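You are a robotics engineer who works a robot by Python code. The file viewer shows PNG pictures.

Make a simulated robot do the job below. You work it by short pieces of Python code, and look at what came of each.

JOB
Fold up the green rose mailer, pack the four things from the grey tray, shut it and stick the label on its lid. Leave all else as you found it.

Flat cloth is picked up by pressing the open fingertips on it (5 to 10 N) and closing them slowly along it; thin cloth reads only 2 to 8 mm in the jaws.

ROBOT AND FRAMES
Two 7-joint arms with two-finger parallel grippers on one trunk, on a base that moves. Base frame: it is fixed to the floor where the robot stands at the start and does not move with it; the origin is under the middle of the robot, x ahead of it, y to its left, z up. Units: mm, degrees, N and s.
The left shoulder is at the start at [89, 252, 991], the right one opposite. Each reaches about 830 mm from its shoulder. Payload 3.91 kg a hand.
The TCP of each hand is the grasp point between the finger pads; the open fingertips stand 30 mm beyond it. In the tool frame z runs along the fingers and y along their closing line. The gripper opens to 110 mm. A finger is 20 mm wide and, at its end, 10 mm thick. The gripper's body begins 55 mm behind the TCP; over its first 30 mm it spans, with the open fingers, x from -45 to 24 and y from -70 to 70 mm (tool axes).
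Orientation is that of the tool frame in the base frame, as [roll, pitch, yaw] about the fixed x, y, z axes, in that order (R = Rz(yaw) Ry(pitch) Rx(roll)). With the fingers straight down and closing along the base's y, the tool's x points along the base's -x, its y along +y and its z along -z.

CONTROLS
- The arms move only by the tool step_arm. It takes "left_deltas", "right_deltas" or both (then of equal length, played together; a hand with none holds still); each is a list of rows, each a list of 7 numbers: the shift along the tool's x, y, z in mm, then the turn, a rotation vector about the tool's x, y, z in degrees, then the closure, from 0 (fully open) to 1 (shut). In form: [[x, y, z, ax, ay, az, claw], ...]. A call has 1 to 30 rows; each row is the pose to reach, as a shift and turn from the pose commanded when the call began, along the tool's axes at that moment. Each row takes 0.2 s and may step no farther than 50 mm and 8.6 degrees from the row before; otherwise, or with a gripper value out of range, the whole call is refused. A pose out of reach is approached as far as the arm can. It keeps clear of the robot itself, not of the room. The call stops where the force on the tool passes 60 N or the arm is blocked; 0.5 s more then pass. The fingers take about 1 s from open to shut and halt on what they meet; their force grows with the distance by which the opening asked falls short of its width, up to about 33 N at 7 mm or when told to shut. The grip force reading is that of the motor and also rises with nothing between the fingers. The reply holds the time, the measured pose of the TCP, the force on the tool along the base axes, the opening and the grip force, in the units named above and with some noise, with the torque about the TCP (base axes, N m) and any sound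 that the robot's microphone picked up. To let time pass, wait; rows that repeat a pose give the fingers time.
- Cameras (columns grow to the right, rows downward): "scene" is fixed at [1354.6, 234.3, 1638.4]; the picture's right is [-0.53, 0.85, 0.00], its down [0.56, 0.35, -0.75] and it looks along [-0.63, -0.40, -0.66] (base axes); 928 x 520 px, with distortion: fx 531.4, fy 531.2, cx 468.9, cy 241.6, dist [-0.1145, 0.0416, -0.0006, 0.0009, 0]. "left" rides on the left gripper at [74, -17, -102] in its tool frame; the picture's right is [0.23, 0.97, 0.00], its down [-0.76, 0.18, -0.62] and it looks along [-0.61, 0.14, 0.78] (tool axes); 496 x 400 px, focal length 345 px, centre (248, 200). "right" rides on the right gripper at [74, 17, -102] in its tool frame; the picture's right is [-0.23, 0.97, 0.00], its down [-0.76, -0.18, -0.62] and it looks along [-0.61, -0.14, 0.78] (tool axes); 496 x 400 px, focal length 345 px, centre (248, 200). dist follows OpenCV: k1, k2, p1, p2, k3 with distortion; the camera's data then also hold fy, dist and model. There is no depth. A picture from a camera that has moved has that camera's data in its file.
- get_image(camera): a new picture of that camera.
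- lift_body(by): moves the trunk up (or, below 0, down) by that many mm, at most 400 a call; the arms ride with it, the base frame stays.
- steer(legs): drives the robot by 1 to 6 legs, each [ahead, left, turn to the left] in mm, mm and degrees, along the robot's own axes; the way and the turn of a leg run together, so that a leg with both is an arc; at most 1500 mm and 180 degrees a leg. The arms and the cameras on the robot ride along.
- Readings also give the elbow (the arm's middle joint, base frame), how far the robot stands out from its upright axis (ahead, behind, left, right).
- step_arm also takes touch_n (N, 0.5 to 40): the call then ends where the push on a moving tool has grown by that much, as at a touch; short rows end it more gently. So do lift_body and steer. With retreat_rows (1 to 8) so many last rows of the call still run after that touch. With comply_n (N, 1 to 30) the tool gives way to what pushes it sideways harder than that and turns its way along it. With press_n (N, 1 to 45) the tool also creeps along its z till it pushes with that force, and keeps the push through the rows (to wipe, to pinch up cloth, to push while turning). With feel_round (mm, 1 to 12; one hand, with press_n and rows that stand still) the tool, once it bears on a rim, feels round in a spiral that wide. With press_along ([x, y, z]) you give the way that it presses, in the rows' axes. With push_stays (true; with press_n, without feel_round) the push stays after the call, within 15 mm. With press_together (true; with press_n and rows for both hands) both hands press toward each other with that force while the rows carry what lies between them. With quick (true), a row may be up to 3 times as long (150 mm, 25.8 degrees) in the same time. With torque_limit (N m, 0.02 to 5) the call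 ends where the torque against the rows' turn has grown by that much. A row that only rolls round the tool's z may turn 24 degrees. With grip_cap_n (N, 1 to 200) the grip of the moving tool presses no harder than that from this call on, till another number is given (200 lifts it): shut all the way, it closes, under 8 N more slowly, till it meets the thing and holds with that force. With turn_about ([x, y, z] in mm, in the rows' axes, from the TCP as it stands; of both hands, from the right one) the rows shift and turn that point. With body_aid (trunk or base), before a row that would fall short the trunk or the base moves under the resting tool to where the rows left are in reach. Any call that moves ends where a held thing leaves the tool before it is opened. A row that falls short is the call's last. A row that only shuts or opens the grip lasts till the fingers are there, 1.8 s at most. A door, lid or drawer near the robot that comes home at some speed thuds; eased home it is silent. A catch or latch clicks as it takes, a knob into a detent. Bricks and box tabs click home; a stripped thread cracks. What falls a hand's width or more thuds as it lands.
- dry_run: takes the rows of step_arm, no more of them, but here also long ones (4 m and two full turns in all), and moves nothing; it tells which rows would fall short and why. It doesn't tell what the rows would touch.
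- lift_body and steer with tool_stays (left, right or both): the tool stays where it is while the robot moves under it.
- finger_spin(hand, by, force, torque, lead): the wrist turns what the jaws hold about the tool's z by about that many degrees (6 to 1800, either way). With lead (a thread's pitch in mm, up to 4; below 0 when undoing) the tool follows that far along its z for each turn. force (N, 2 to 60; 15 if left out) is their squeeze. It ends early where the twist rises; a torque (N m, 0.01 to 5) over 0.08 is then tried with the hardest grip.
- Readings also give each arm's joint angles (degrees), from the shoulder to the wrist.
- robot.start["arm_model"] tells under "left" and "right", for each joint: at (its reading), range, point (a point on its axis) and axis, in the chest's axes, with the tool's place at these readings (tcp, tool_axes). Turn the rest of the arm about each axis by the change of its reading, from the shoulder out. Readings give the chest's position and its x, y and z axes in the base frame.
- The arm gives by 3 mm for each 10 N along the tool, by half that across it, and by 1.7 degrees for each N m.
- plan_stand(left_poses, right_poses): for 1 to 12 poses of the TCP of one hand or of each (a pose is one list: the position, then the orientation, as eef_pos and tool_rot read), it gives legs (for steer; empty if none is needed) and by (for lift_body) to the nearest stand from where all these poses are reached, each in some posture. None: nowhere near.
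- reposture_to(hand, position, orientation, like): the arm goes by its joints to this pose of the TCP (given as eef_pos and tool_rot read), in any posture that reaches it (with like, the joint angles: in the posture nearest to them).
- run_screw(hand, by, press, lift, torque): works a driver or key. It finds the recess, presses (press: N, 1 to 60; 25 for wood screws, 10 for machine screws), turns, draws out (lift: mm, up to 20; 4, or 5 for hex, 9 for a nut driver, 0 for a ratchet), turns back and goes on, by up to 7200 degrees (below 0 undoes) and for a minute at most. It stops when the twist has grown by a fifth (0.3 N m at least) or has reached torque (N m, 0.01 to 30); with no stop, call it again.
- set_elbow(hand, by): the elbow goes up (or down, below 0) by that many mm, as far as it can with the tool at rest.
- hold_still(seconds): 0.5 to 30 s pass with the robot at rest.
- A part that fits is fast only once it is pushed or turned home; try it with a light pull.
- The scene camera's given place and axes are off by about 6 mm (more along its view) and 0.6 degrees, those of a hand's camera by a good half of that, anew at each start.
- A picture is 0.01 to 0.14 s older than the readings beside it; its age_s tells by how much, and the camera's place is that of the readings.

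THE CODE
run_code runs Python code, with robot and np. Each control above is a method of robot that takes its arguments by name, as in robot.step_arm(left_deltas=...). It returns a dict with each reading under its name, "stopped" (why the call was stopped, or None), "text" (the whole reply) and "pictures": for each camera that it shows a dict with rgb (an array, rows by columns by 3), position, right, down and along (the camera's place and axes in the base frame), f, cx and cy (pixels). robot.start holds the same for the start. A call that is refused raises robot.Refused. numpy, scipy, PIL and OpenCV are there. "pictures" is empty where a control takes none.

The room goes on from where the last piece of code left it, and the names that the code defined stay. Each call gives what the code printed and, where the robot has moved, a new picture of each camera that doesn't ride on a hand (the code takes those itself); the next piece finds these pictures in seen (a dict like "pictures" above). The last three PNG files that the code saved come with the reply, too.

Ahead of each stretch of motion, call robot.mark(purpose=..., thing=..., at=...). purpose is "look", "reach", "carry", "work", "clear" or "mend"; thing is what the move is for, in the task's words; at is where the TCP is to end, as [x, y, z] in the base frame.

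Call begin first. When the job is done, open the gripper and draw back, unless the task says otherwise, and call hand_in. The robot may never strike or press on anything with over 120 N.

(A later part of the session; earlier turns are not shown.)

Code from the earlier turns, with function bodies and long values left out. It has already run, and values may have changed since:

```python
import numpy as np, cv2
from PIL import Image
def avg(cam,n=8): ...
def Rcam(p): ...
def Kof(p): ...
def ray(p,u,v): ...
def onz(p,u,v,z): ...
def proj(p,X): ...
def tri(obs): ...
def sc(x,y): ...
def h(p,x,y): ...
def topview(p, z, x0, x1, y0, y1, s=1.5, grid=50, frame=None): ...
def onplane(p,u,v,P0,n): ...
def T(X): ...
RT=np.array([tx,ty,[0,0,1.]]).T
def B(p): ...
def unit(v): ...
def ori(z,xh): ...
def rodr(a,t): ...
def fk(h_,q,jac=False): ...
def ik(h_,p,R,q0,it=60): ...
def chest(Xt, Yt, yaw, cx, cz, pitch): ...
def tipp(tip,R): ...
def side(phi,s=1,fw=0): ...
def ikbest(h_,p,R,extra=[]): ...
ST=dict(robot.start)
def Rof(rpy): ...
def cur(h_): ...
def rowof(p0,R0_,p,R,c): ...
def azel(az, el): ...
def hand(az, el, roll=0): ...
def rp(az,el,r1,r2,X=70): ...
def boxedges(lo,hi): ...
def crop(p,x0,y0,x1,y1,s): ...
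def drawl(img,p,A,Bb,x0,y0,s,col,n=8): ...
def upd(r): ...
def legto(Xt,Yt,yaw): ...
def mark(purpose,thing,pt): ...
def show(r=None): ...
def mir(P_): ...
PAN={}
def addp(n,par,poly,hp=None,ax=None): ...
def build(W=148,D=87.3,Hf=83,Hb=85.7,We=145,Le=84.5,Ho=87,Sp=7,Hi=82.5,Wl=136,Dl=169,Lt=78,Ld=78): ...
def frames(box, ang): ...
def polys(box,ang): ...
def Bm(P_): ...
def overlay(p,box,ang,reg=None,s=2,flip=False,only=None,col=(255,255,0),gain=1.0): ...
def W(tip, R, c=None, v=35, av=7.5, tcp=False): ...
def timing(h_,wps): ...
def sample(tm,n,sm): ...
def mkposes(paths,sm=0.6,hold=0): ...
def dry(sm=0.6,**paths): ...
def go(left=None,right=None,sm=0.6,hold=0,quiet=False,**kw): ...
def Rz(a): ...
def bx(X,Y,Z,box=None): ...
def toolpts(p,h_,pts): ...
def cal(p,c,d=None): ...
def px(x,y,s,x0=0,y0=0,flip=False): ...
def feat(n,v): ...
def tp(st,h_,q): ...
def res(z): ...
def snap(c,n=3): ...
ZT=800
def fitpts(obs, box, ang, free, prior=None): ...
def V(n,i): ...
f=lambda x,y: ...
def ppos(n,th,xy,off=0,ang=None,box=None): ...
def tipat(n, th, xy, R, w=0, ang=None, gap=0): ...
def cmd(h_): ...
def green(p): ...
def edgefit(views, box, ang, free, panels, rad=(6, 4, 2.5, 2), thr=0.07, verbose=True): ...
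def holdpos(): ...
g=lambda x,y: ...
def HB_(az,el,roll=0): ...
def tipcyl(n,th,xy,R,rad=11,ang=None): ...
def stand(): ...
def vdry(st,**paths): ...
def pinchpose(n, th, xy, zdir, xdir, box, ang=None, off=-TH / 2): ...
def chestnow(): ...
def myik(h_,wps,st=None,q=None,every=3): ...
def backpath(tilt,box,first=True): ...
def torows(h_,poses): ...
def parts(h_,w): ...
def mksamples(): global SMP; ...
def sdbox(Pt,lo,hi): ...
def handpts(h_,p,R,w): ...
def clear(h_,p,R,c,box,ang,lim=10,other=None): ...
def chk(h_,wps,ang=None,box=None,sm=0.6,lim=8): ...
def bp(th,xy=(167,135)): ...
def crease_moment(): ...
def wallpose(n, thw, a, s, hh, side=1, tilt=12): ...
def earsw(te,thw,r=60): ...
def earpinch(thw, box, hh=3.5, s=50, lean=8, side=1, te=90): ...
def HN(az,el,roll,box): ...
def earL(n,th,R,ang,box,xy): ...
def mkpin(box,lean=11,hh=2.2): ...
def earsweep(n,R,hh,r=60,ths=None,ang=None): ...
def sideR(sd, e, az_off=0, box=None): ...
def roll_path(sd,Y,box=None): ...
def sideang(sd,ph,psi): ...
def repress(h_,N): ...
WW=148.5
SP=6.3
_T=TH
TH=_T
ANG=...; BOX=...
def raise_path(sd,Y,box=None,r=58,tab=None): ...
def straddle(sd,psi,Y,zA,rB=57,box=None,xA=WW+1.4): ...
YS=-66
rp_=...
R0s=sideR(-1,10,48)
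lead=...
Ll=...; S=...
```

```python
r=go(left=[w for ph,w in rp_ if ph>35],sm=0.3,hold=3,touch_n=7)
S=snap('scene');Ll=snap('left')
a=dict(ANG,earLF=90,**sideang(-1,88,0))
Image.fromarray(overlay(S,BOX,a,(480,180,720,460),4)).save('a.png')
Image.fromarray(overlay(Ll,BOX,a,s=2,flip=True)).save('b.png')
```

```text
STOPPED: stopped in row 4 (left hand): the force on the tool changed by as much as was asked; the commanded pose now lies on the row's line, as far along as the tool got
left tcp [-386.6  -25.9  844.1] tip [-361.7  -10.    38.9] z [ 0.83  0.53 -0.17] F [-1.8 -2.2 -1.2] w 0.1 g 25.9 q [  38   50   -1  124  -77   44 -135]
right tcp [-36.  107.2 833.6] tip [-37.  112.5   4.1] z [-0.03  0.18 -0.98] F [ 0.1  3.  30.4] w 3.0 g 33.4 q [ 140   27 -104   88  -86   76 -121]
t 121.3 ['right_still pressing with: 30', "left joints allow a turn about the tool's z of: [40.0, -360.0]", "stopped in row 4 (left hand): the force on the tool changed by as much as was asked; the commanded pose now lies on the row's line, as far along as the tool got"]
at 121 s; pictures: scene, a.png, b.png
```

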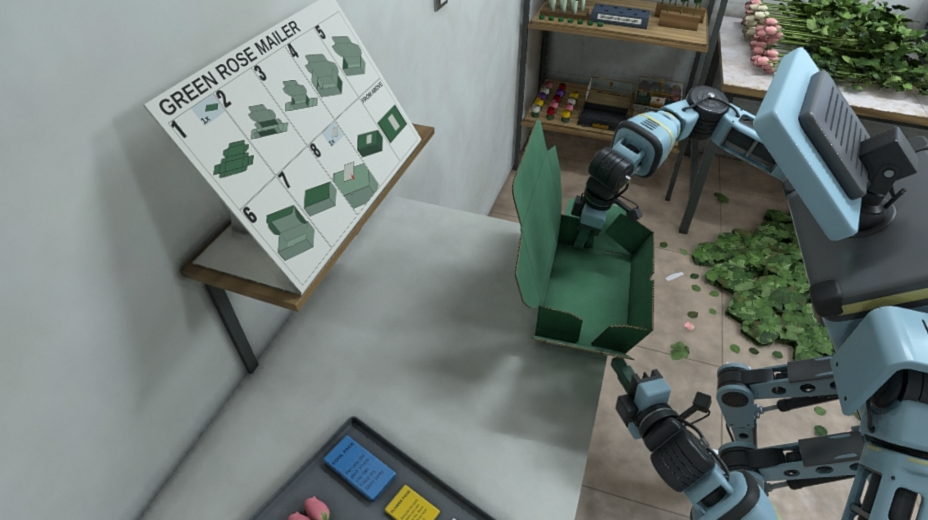

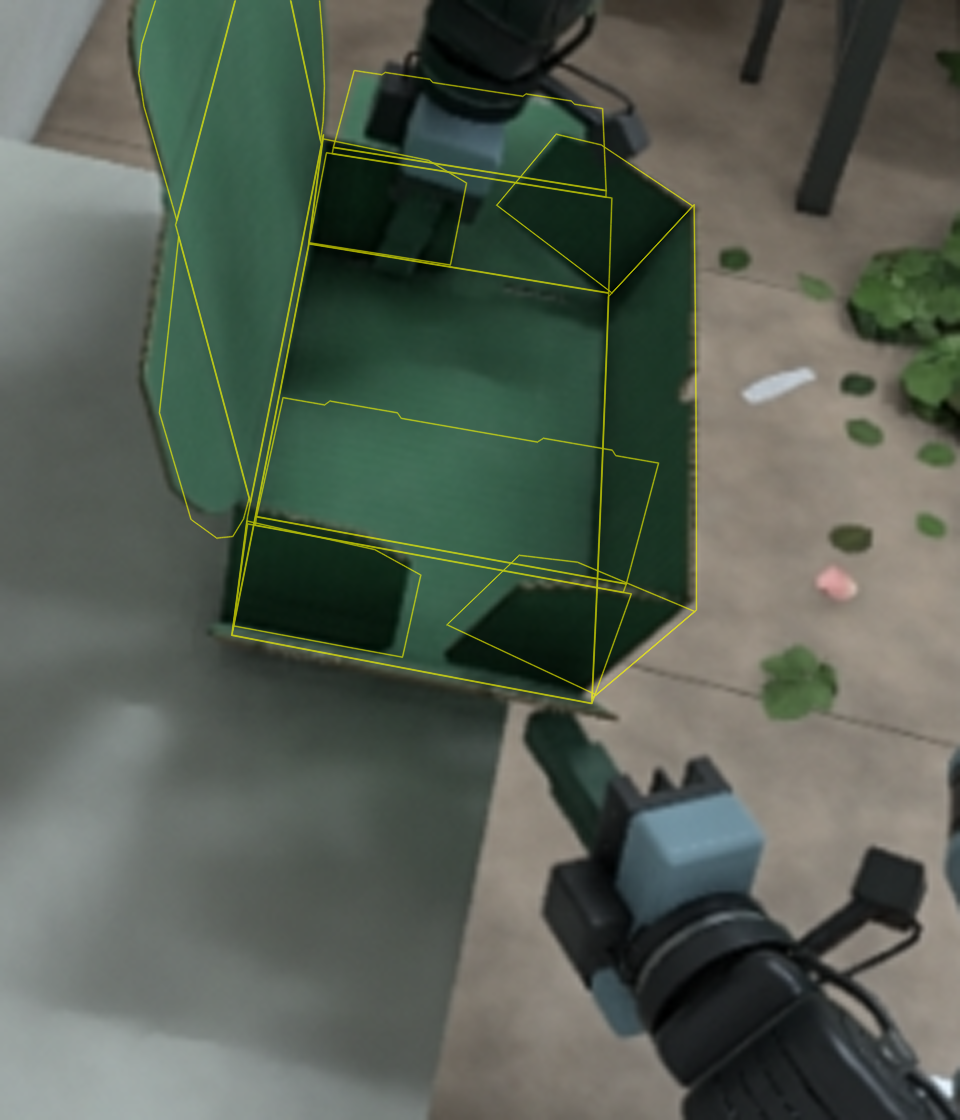

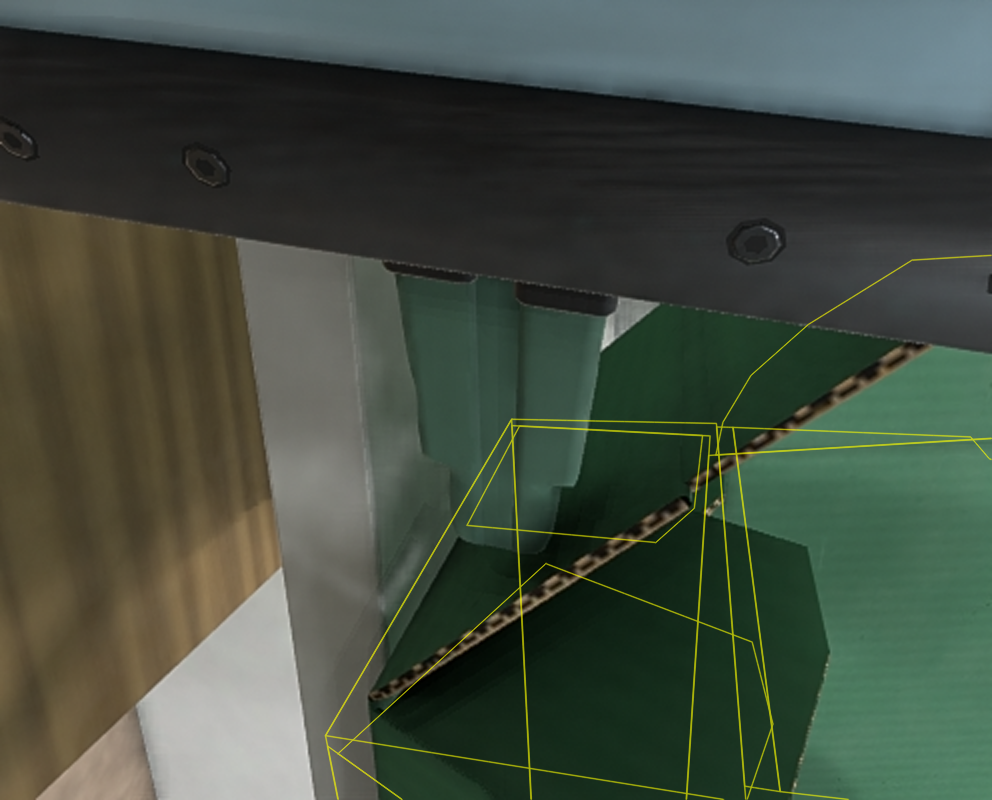

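```python
def frames(box,ang):
    R=Rz(box[2]);t=np.array([box[0],box[1],box[3]],float)
    if ang.get('roll',0) or ang.get('pitch',0):
        Ri=rodr([0,1.,0],np.radians(ang.get('roll',0)))@rodr([1.,0,0],np.radians(ang.get('pitch',0)));hp=np.array([145.*np.sign(ang.get('roll',0) or 1),40,0]);t=t+R@(hp-Ri@hp);R=R@Ri
    F={'base':(R,t)}
    for n,p in PAN.items():
        if p['par'] is None: continue
        R,t=F[p['par']];Ri=rodr(p['ax'],np.radians(ang.get(n,0)))
        F[n]=(R@Ri,t+R@(p['hp']-Ri@p['hp']))
    return F
S=snap('scene',6);Ll=snap('left',5);Rr=snap('right',4)
fl=lambda x,y,s=2:px(x,y,s,flip=True)
g=lambda x,y:px(x,y,4,480,180)
B2,a=fitpts([(Ll,'outL',(-148.5,-87.6),fl(372,697)),(Ll,'outL',(-235.7,-87.6),fl(690,499)),(Ll,'earLF',V('earLF',2),fl(808,547)),(Ll,'earLF',V('earLF',3),fl(829,653)),
 (S,'front',(-145.4,-170.9),g(691,600)),(S,'front',(145.4,-170.9),g(695,203)),(S,'back',(-145.4,172.6),g(236,503)),(S,'inL',V('inL',1),g(616,717)),(S,'earLB',V('earLB',2),g(409,562))],BOX,dict(ANG,roll=1.5,outL=50),['x','y','yaw','roll','outL','inL','earLF','earLB','front'])
Image.fromarray(overlay(S,B2,a,(500,260,700,400),7,gain=1.6)).save('a.png')
Image.fromarray(np.hstack([overlay(Ll,B2,a,s=1.8,flip=True,gain=1.5),overlay(Rr,B2,a,s=1.8,flip=True)])).save('b.png')
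```

```text
{'x': -178.8, 'y': 69.5, 'yaw': 3.8, 'roll': 1.7, 'outL': 47.5, 'inL': 2.1, 'earLF': 69.5, 'earLB': 90.7, 'front': 64.5} res [0.9 0.  0.7 1.2 1.1 1.8 0.8 0.4 0.5]
at 121 s; pictures: a.png, b.png
```

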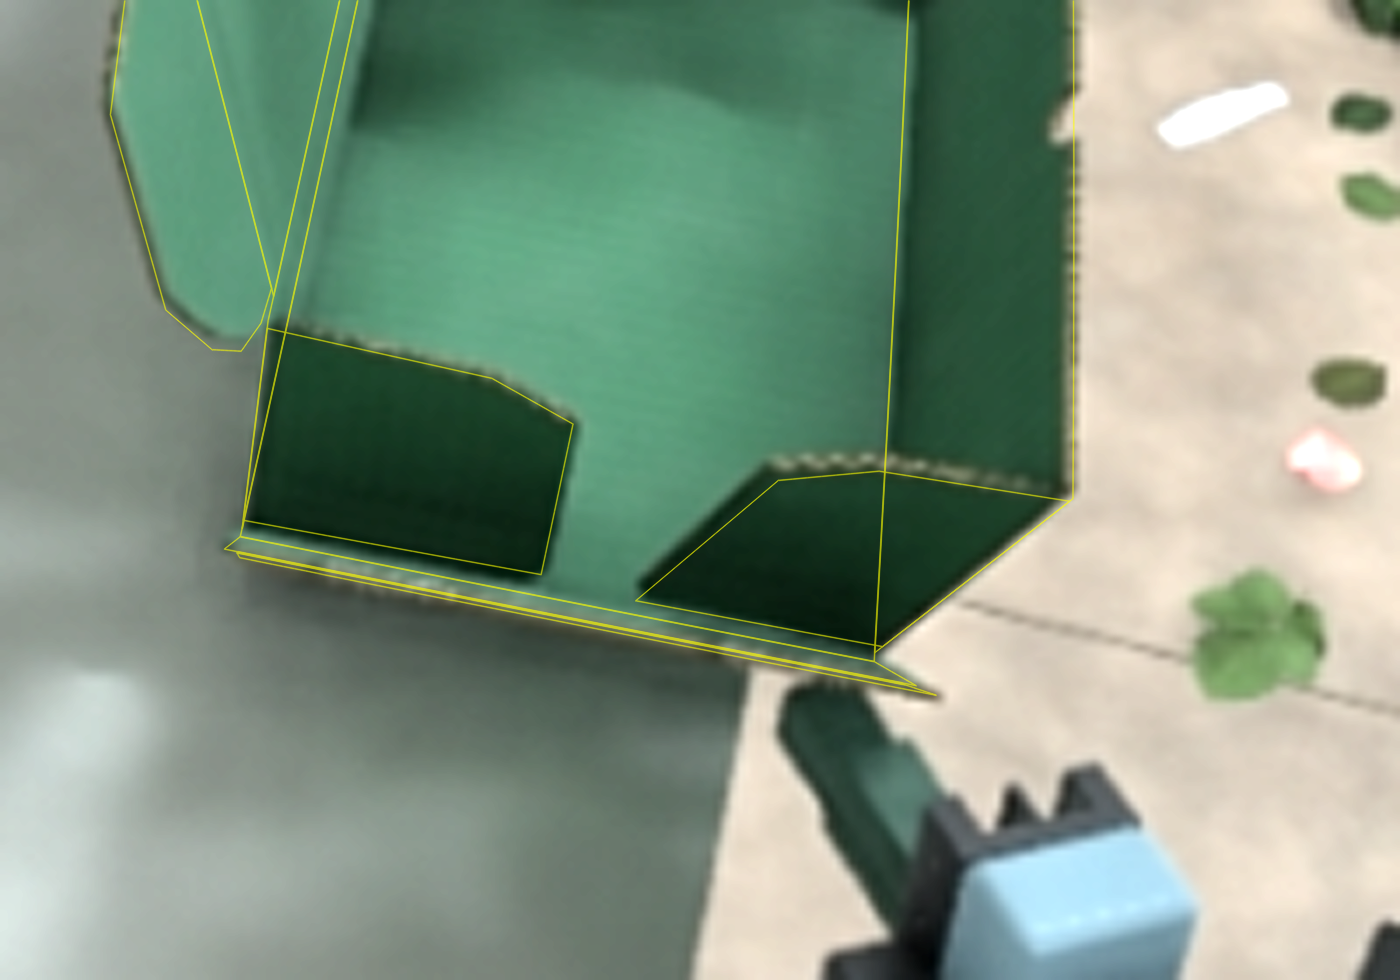

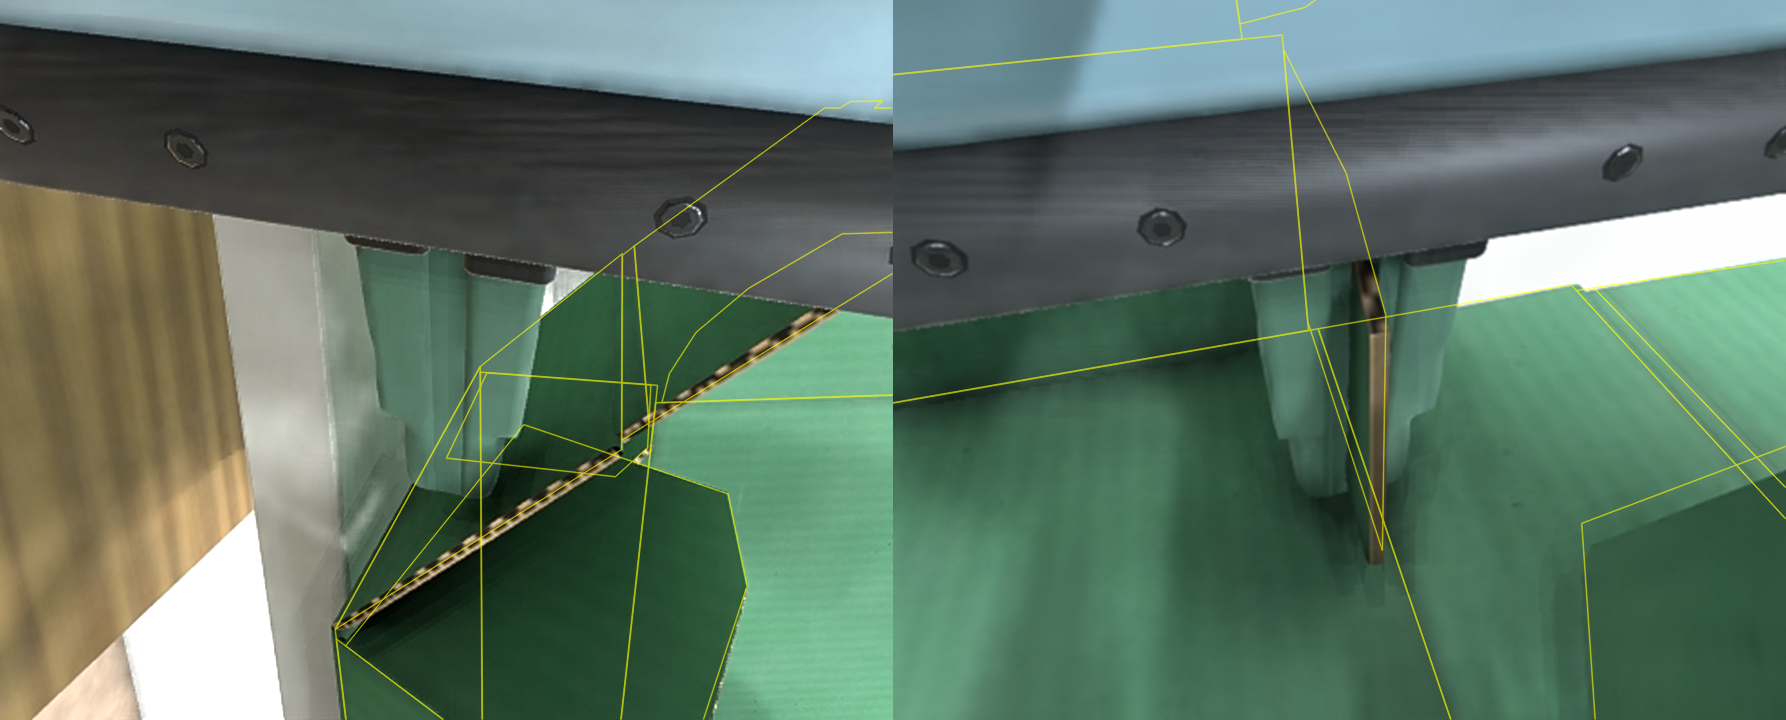

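```python
BOX=B2;ANG=a
def contact_on(h_,n,box,ang):
    p,R=cur(h_);Fr,t=frames(box,ang)[n];nn=Fr[:,2]
    c=p+30*R[:,2]+R[:,0]*9*np.clip(nn@R[:,0]*4,-1,1)+R[:,1]*8*np.clip(nn@R[:,1]*4,-1,1)
    return Fr.T@(c-t)
cc=contact_on('left','outL',BOX,ANG);print(cc)
def onwall(sd,ph,e,ao,xy,roll,off=0):
    n='outR' if sd>0 else 'outL';R_=sideR(sd,e,ao);c,nn=ppos(n,ph,xy,-TH+off,ang=dict(ANG,roll=roll))
    return W(c-R_[:,0]*9*np.clip(nn@R_[:,0]*4,-1,1)-R_[:,1]*8*np.clip(nn@R_[:,1]*4,-1,1),R_,1.0,v=9,av=5)
seg=[onwall(-1,ph,10,ao,cc[:2],ro) for ph,ao,ro in[(56,24,1.5),(65,16,1.2),(74,8,.8),(82,2,.4),(88,0,.2)]]
for w in seg: print(clear('left',w['p'],w['R'],1,BOX,dict(ANG,outL=90),lim=10))
mark('work','left side wall of the mailer',seg[-1]['p'])
r=go(left=seg,sm=0.3,hold=3,touch_n=10)
S=snap('scene');Ll=snap('left')
a=dict(ANG,earLF=90,roll=.3,**sideang(-1,88,0))
Image.fromarray(overlay(S,BOX,a,(500,240,700,400),6,gain=1.6)).save('a.png')
Image.fromarray(overlay(Ll,BOX,a,s=2,flip=True,gain=1.5)).save('b.png')
```

```text
[-198.34902052  -74.73346469   -1.48313039]
{}
{}
{'fing:earLF': 6, 'body:table': 9}
{'fing:earLF': 0, 'fing:outL': 9, 'body:table': 3}
{'fing:earLF': -2, 'fing:outL': 5, 'body:table': 5}
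left tcp [-357.9  -16.3  850.4] tip [-328.4  -14.4   45.3] z [ 0.98  0.06 -0.17] F [-2.   0.9 -1. ] w 0.1 g 25.1 q [  60   43  -13  105  -60   73 -150]
right tcp [-35.3 106.4 834.1] tip [-36.1 111.8   4.6] z [-0.03  0.18 -0.98] F [ 3.7  1.6 30.2] w 2.2 g 32.8 q [ 140   27 -104   88  -86   76 -122]
t 123.5 ['left_mean force: [2.55, 0.38, -1.2]', 'right_mean force: [-2.86, -2.62, 30.23]', 'right_still pressing with: 30', "left joints allow a turn about the tool's z of: [30.0, -360.0]"]
at 124 s; pictures: scene, a.png, b.png
```

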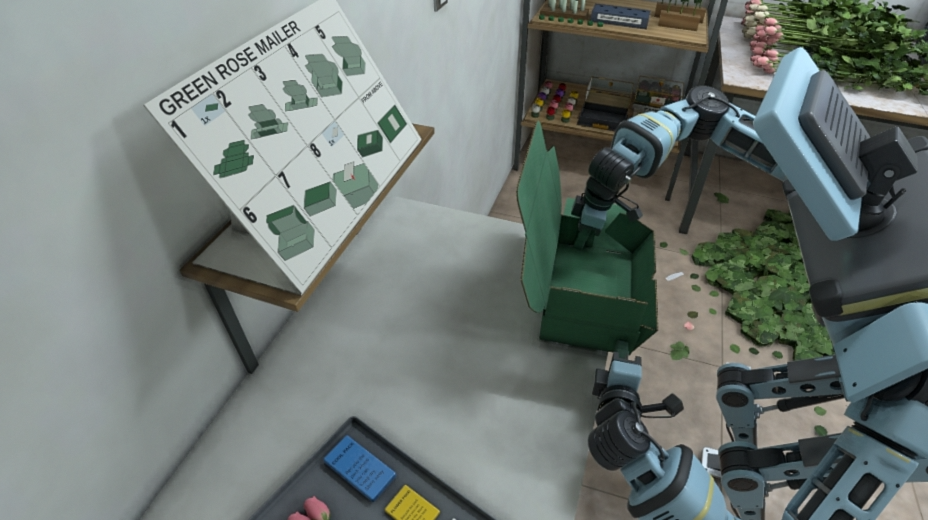

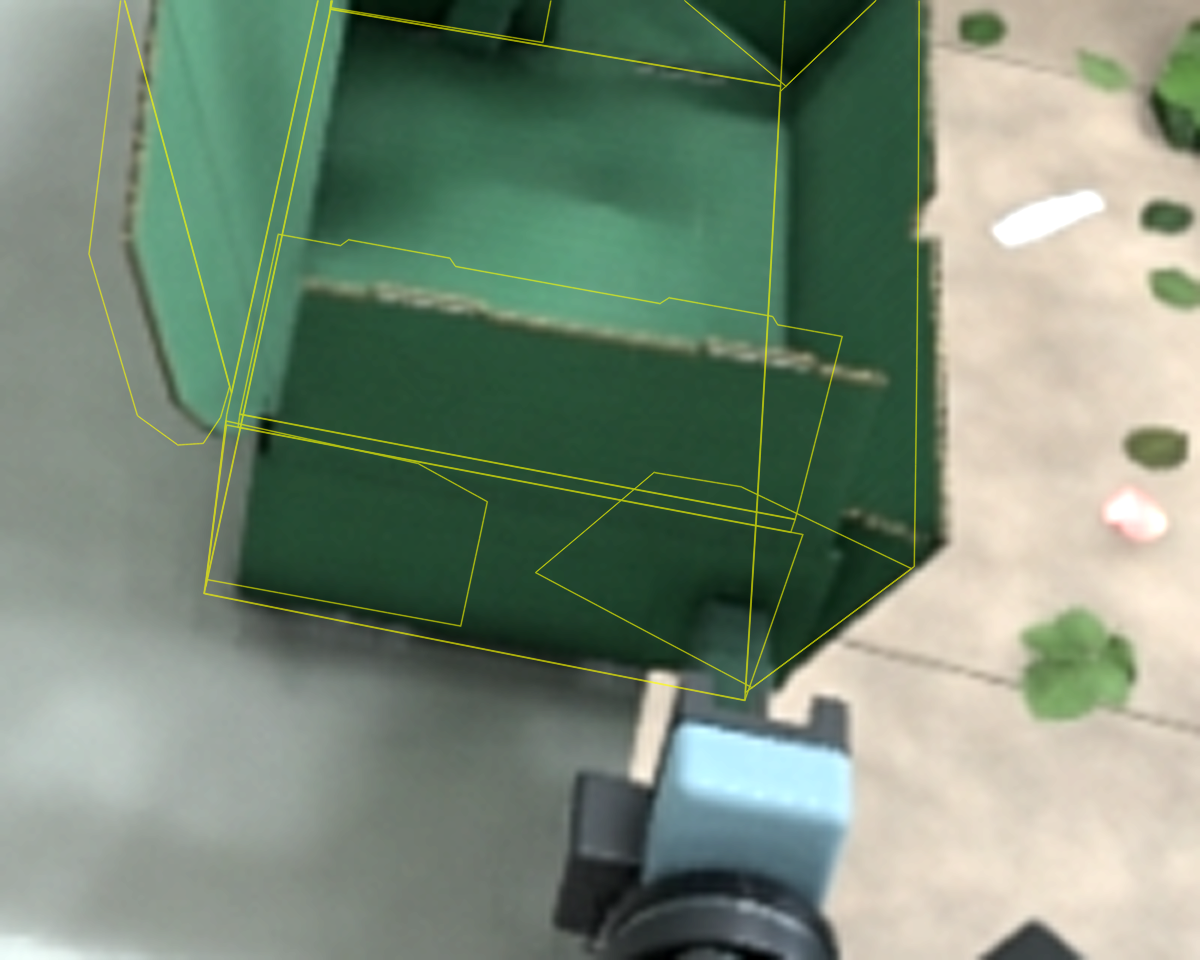

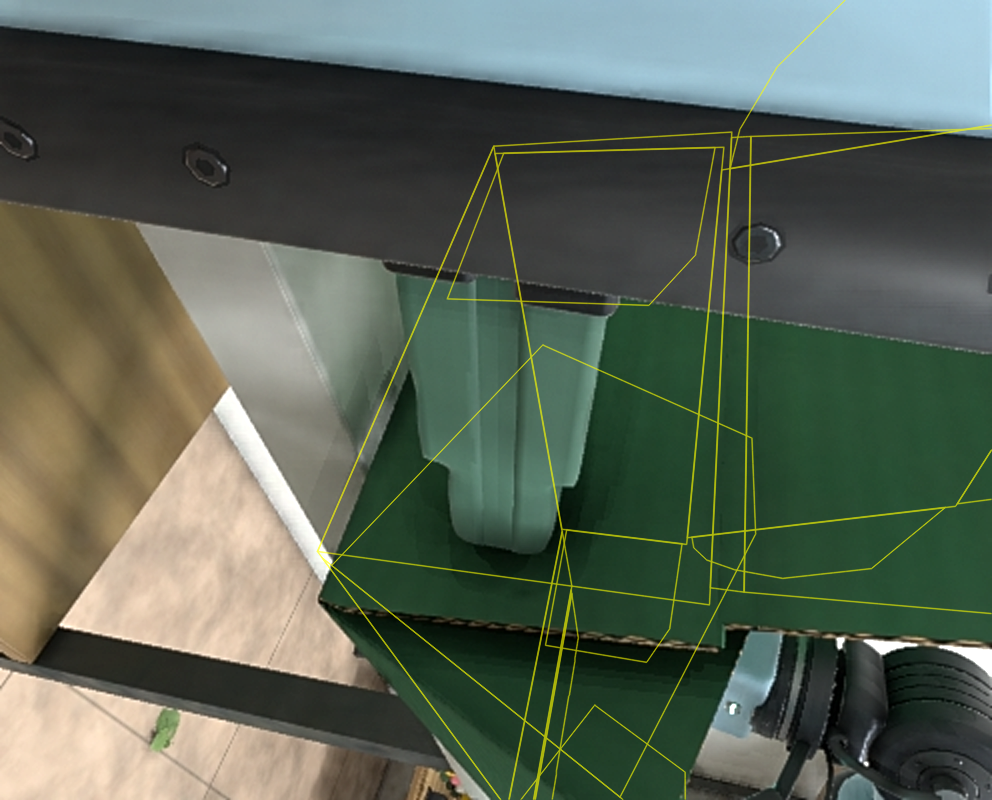

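```python
g=lambda x,y:px(x,y,6,500,240)
B2,a=fitpts([(Ll,'outL',(-148.5,-87.6),fl(322,600)),(Ll,'outL',(-235.7,-87.6),fl(722,648)),
 (S,'front',(-145.4,-170.9),g(941,541)),(S,'outL',(-148.5,87.6),g(239,597)),(S,'inL',V('inL',1),g(886,379)),(S,'inL',V('inL',10),g(303,284)),(S,'dustL',V('dustL',5),g(129,243)),(S,'base',(142,-45.6),g(683,74)),(S,'front',(0,-170.9),g(933,220))],BOX,dict(ANG,roll=.8,outL=83,inL=0),['x','y','yaw','roll','outL','inL','front','lid'])
a['earLF']=85
Image.fromarray(overlay(S,B2,a,(500,240,700,400),6,gain=1.6)).save('a.png')
Image.fromarray(overlay(Ll,B2,a,s=2,flip=True,gain=1.5)).save('b.png')
print(contact_on('left','outL',B2,a))
```

```text
{'x': -175.5, 'y': 63.1, 'yaw': 4.9, 'roll': 0.9, 'outL': 81.4, 'inL': -1.3, 'front': 66.3, 'lid': -15.9} res [0.6 0.3 0.8 1.2 1.3 0.2 0.  0.5 0.6]
[-196.33269603  -63.26929585   -2.84753765]
at 124 s; pictures: a.png, b.png
```

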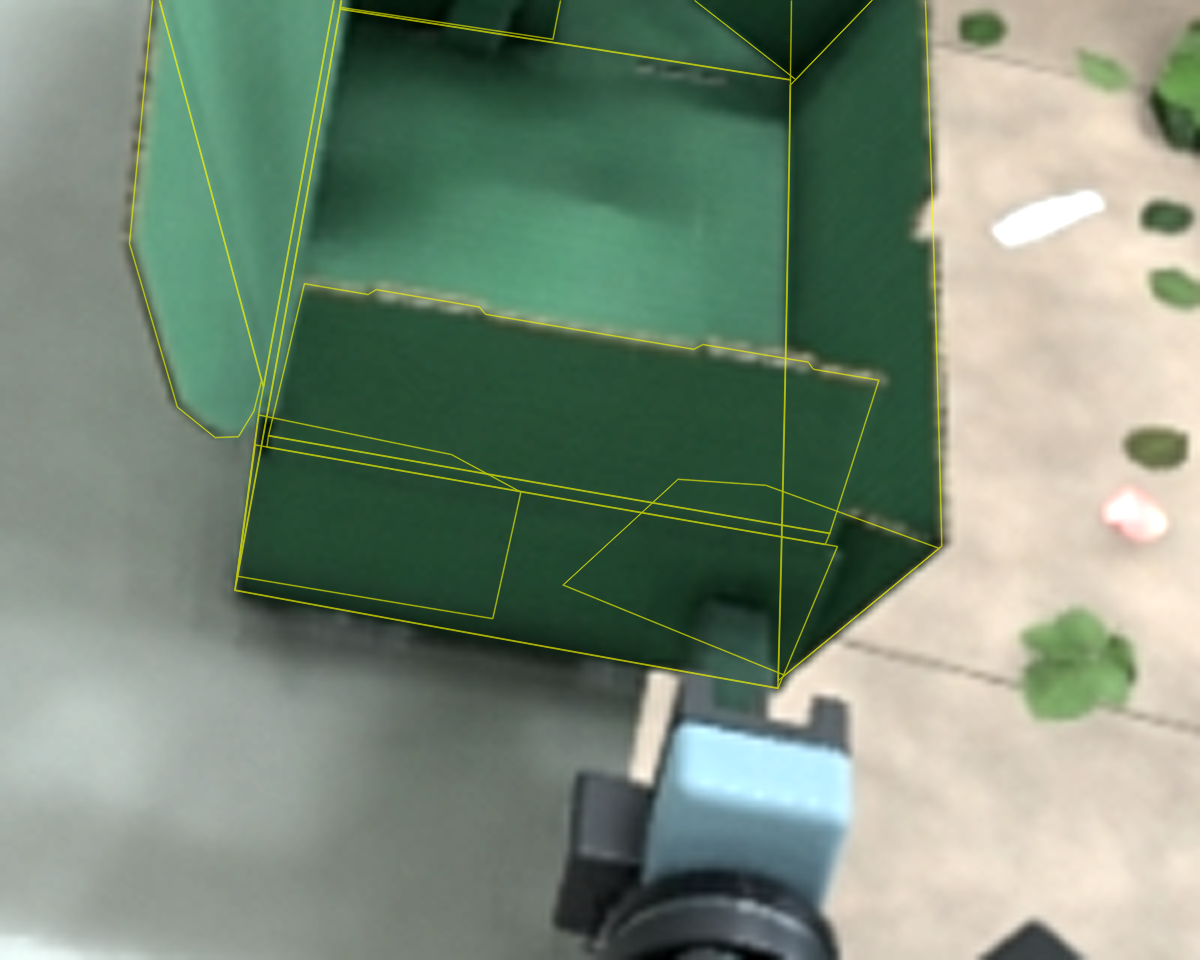

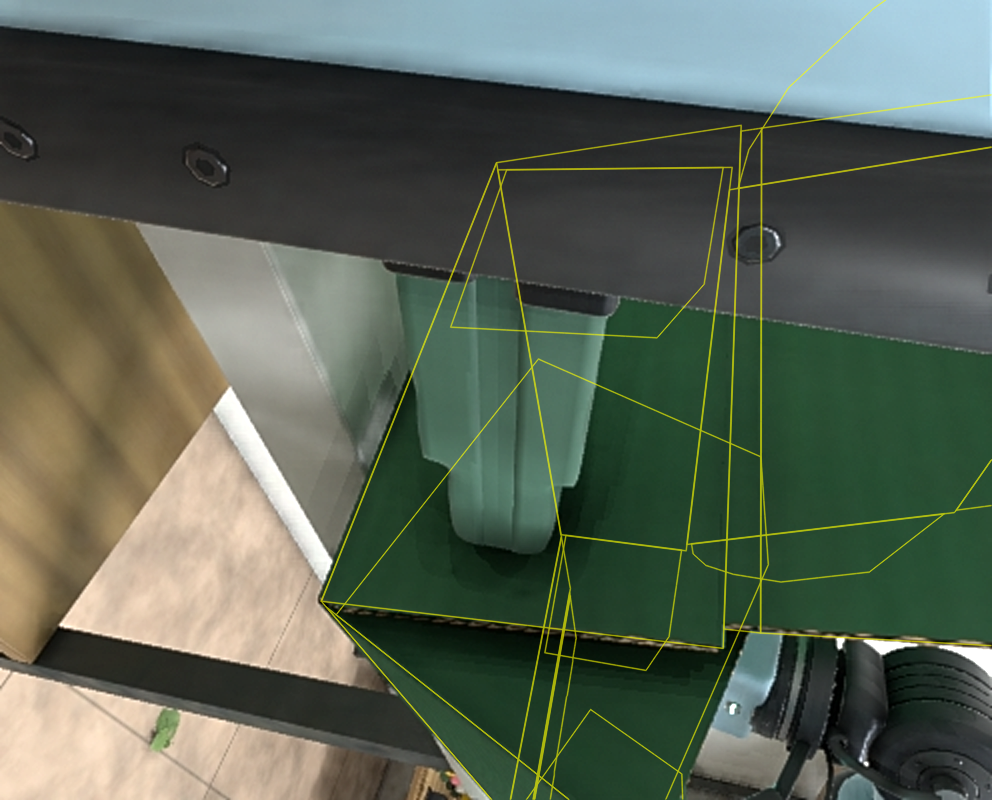

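```python
BOX=B2;ANG=a;YS=-62
def ab(sd,PA,PB,Y,v=10):
    PA,PB=np.array(PA,float),np.array(PB,float);d=PB-PA;w=np.linalg.norm(d);e=np.degrees(np.arctan2(-d[0],d[1]));m=(PA+PB)/2
    return W(bx(sd*m[0],Y,m[1]),sideR(sd,e),float(np.clip(1-w/110,0,1)),v=v,av=6)
opn=[W(bx(-152.5,YS,47),sideR(-1,9),1.0,v=6),ab(-1,(154,48),(149.8,88),YS),ab(-1,(151,50),(144,130),YS)]
def roll_path(sd,Y,tab):
    return [(psi,)+straddle(sd,psi,Y,zA,rB) for psi,zA,rB in tab]
T1=[(15,51,55),(30,51,56),(45,50,57),(60,49,58),(80,48,58),(100,46,58)]
T2=[(115,43,58),(130,40,58),(145,35,59),(158,31,60),(168,28,61)]
ro1=roll_path(-1,YS,T1);ro2=roll_path(-1,YS,T2)
for psi,w,e,wd in ro1+ro2: print(psi,round(e),round(wd),clear('left',w['p'],w['R'],w['c'],BOX,dict(ANG,roll=0,earLF=90,front=75,**sideang(-1,90,psi)),lim=10))
if dry(left=opn+[w[1] for w in ro1+ro2]):
    mark('work','left inner wall of the mailer',ro2[-1][1]['p'])
    r=go(left=opn+[w[1] for w in ro1],sm=0.3,hold=3)
    S=snap('scene');Ll=snap('left');Rr=snap('right')
    a=dict(ANG,earLF=90,roll=.2,front=76,**sideang(-1,90,100))
    Image.fromarray(overlay(S,BOX,a,(500,220,700,400),6,gain=1.6)).save('a.png')
    Image.fromarray(overlay(Ll,BOX,a,s=2,flip=True,gain=1.5)).save('b.png')
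```

```text
15 9 98 {'fing:earLF': 5, 'fing:outL': 2, 'fing:inL': 1}
30 18 97 {'fing:earLF': 5, 'fing:outL': 2, 'fing:inL': 1}
45 27 96 {'fing:earLF': 5, 'fing:outL': 1, 'fing:inL': 2}
60 36 93 {'fing:earLF': 5, 'fing:outL': 2, 'fing:inL': 3}
80 48 84 {'fing:earLF': 5, 'fing:outL': 2, 'fing:inL': 3}
100 59 74 {'fing:earLF': 5, 'fing:outL': 3, 'fing:inL': 3}
115 67 65 {'fing:earLF': 5, 'fing:outL': 3, 'fing:inL': 3}
130 74 55 {'fing:earLF': 5, 'fing:outL': 1, 'fing:inL': 2}
145 79 43 {'fing:earLF': 5, 'fing:outL': 2, 'fing:inL': 3}
158 83 32 {'fing:earLF': 5, 'fing:outL': 1, 'fing:spL': 8, 'fing:inL': 3}
168 85 22 {'fing:earLF': 5, 'fing:outL': 2, 'fing:spL': 6, 'fing:inL': 2}
dry 19 every row is in reach
left tcp [-306.2  -10.4  906.3] tip [-289.7   -8.7   81.3] z [ 0.55  0.06 -0.83] F [-14.1  -2.8  25.9] w 74.2 g 1.7 q [ 100   41  -41  111  -85   95 -114]
right tcp [-35.6 106.4 834.2] tip [-36.1 111.7   4.7] z [-0.01  0.18 -0.98] F [ 3.9  5.8 29.8] w 2.3 g 32.9 q [ 140   26 -104   88  -86   77 -122]
t 127.2 ['left_mean force: [13.94, 6.24, 27.92]', 'right_mean force: [-3.08, -7.17, 29.36]', 'right_still pressing with: 30', "left joints allow a turn about the tool's z of: [60.0, -280.0]"]
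at 127 s; pictures: scene, a.png, b.png
```

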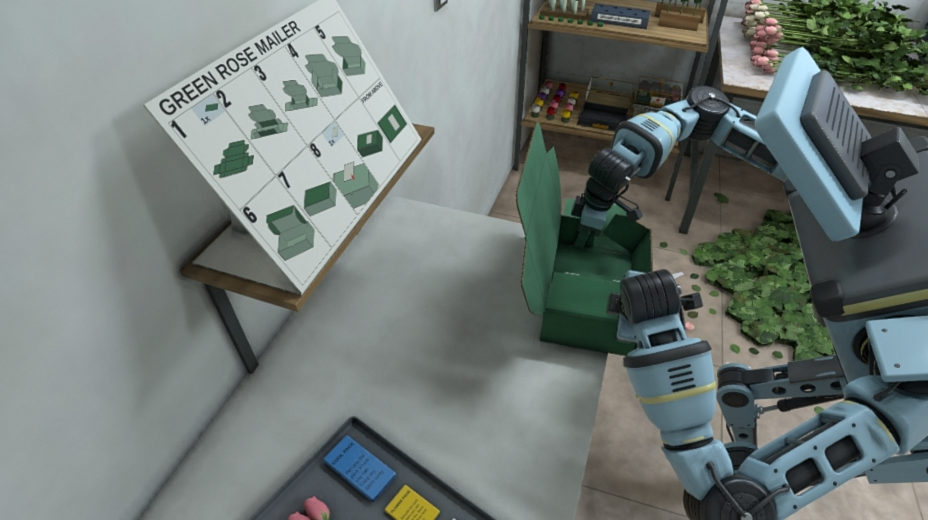

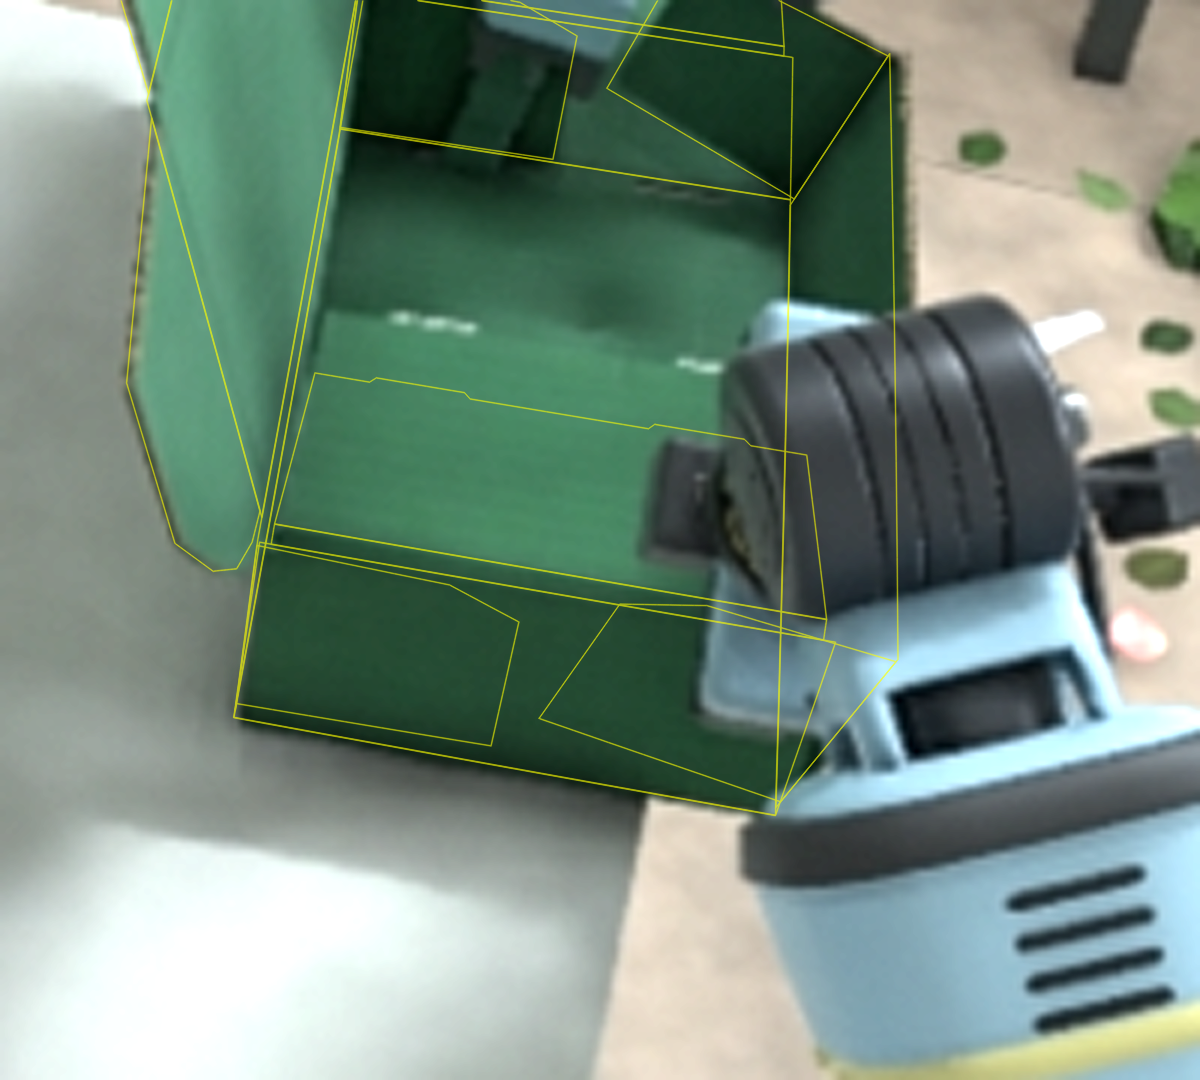

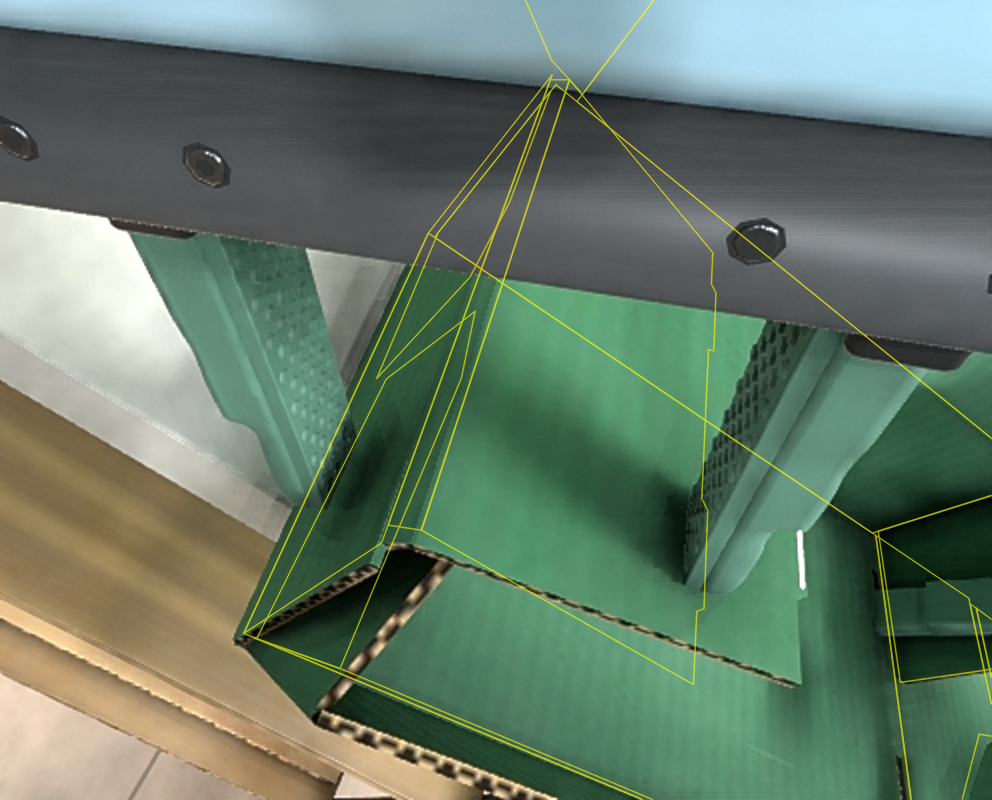

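```python
Sj,Lj=S,Ll
B2,a=fitpts([(Ll,'outL',(-148.5,-87.6),fl(240,639)),(Ll,'outL',(-235.7,-87.6),fl(378,569)),(Ll,'inL',V('inL',0),fl(408,548)),(Ll,'inL',V('inL',1),fl(797,684)),(Ll,'front',(-145.4,-170.9),fl(322,716)),(Ll,'earLF',(-145.4-26,-87.6-80.5),fl(443,563)),
 (S,'outL',(-148.5,87.6),px(241,721,6,500,220)),(S,'inL',V('inL',10),px(326,311,6,500,220)),(S,'dustL',V('dustL',5),px(134,384,6,500,220)),(S,'front',(145.4,-170.9),px(903,58,6,500,220))],BOX,dict(ANG,roll=0,earLF=100,front=74,**sideang(-1,90,82)),['x','y','yaw','outL','spL','inL','front','earLF'])
Image.fromarray(overlay(Ll,B2,a,s=2,flip=True,gain=1.5)).save('c.png')
def fingers(h_,box=None):
    box=box or BOX;p,R=cur(h_);w=ST[h_+'_width'];t=p+30*R[:,2]
    return [(Rz(-box[2])@(t+s*w/2*R[:,1]-[box[0],box[1],ZT])).round(1) for s in(1,-1)]
print(fingers('left',B2))
```

```text
{'x': -174.3, 'y': 59.2, 'yaw': 5.0, 'outL': 90.6, 'spL': 19.0, 'inL': 61.1, 'front': 74.0, 'earLF': 107.9} res [ 5.3  0.4  1.3  0.1  1.7 12.3  0.8  1.7  1.1  0.7]
[array([-151.7,  -57.4,   60.8]), array([-89.9, -57.9, 101.8])]
at 127 s; pictures: c.png
```

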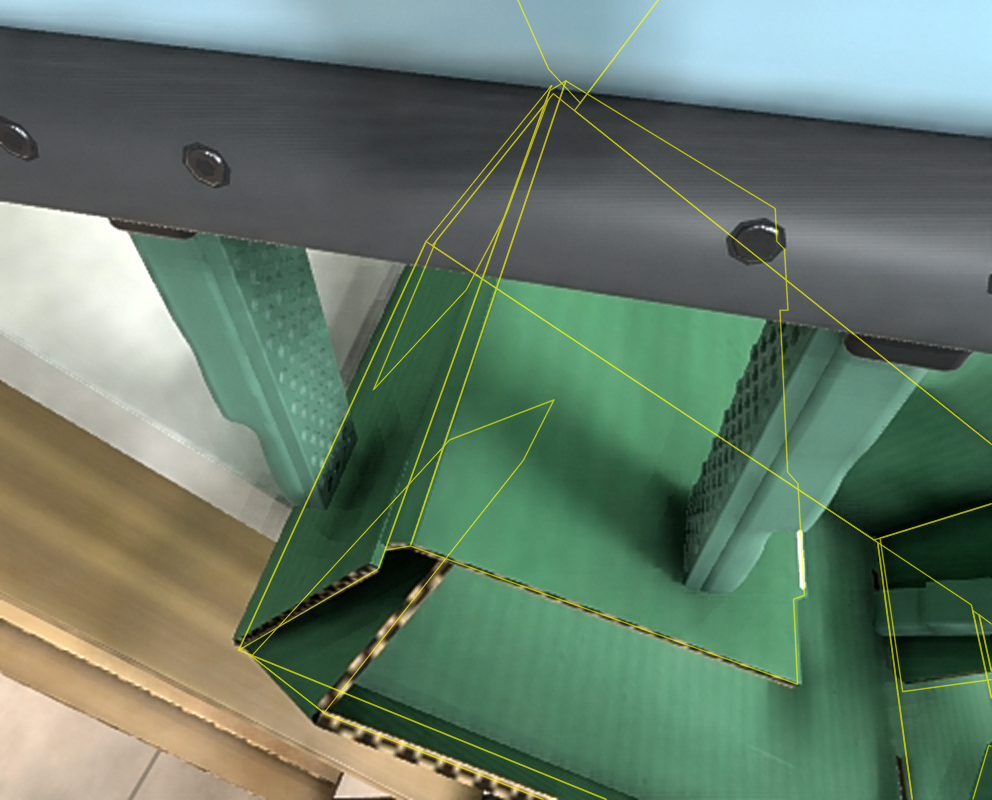

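```python
Lj=snap('left',10)
im_=Lj['rgb'][::-1,::-1][230:400,100:300].astype(float)
im_=np.clip((im_/255)**0.65*255*1.15,0,255).astype(np.uint8)
Image.fromarray(cv2.resize(im_,None,fx=7,fy=7,interpolation=cv2.INTER_CUBIC)).save('a.png')
print(RT.T@np.array(ST['left_mean force']),RT.T@np.array(ST['left_ft_torque']))
p,R=cur('left');F=RT.T@np.array(ST['left_mean force']);M=RT.T@np.array(ST['left_ft_torque'])
for nm,q in zip('AB',fingers('left',B2)):
    print(nm,(M+np.cross((p-bx(q[0],q[1],q[2]+ZT,B2))/1000,F)).round(2))
```

```text
[-15.02126476  -2.76094275  27.92      ] [ 0.02171121 -1.21984779 -0.13      ]
A [ 0.17 -2.3  -0.16]
B [-0.08  0.03 -0.06]
at 127 s; pictures: a.png
```

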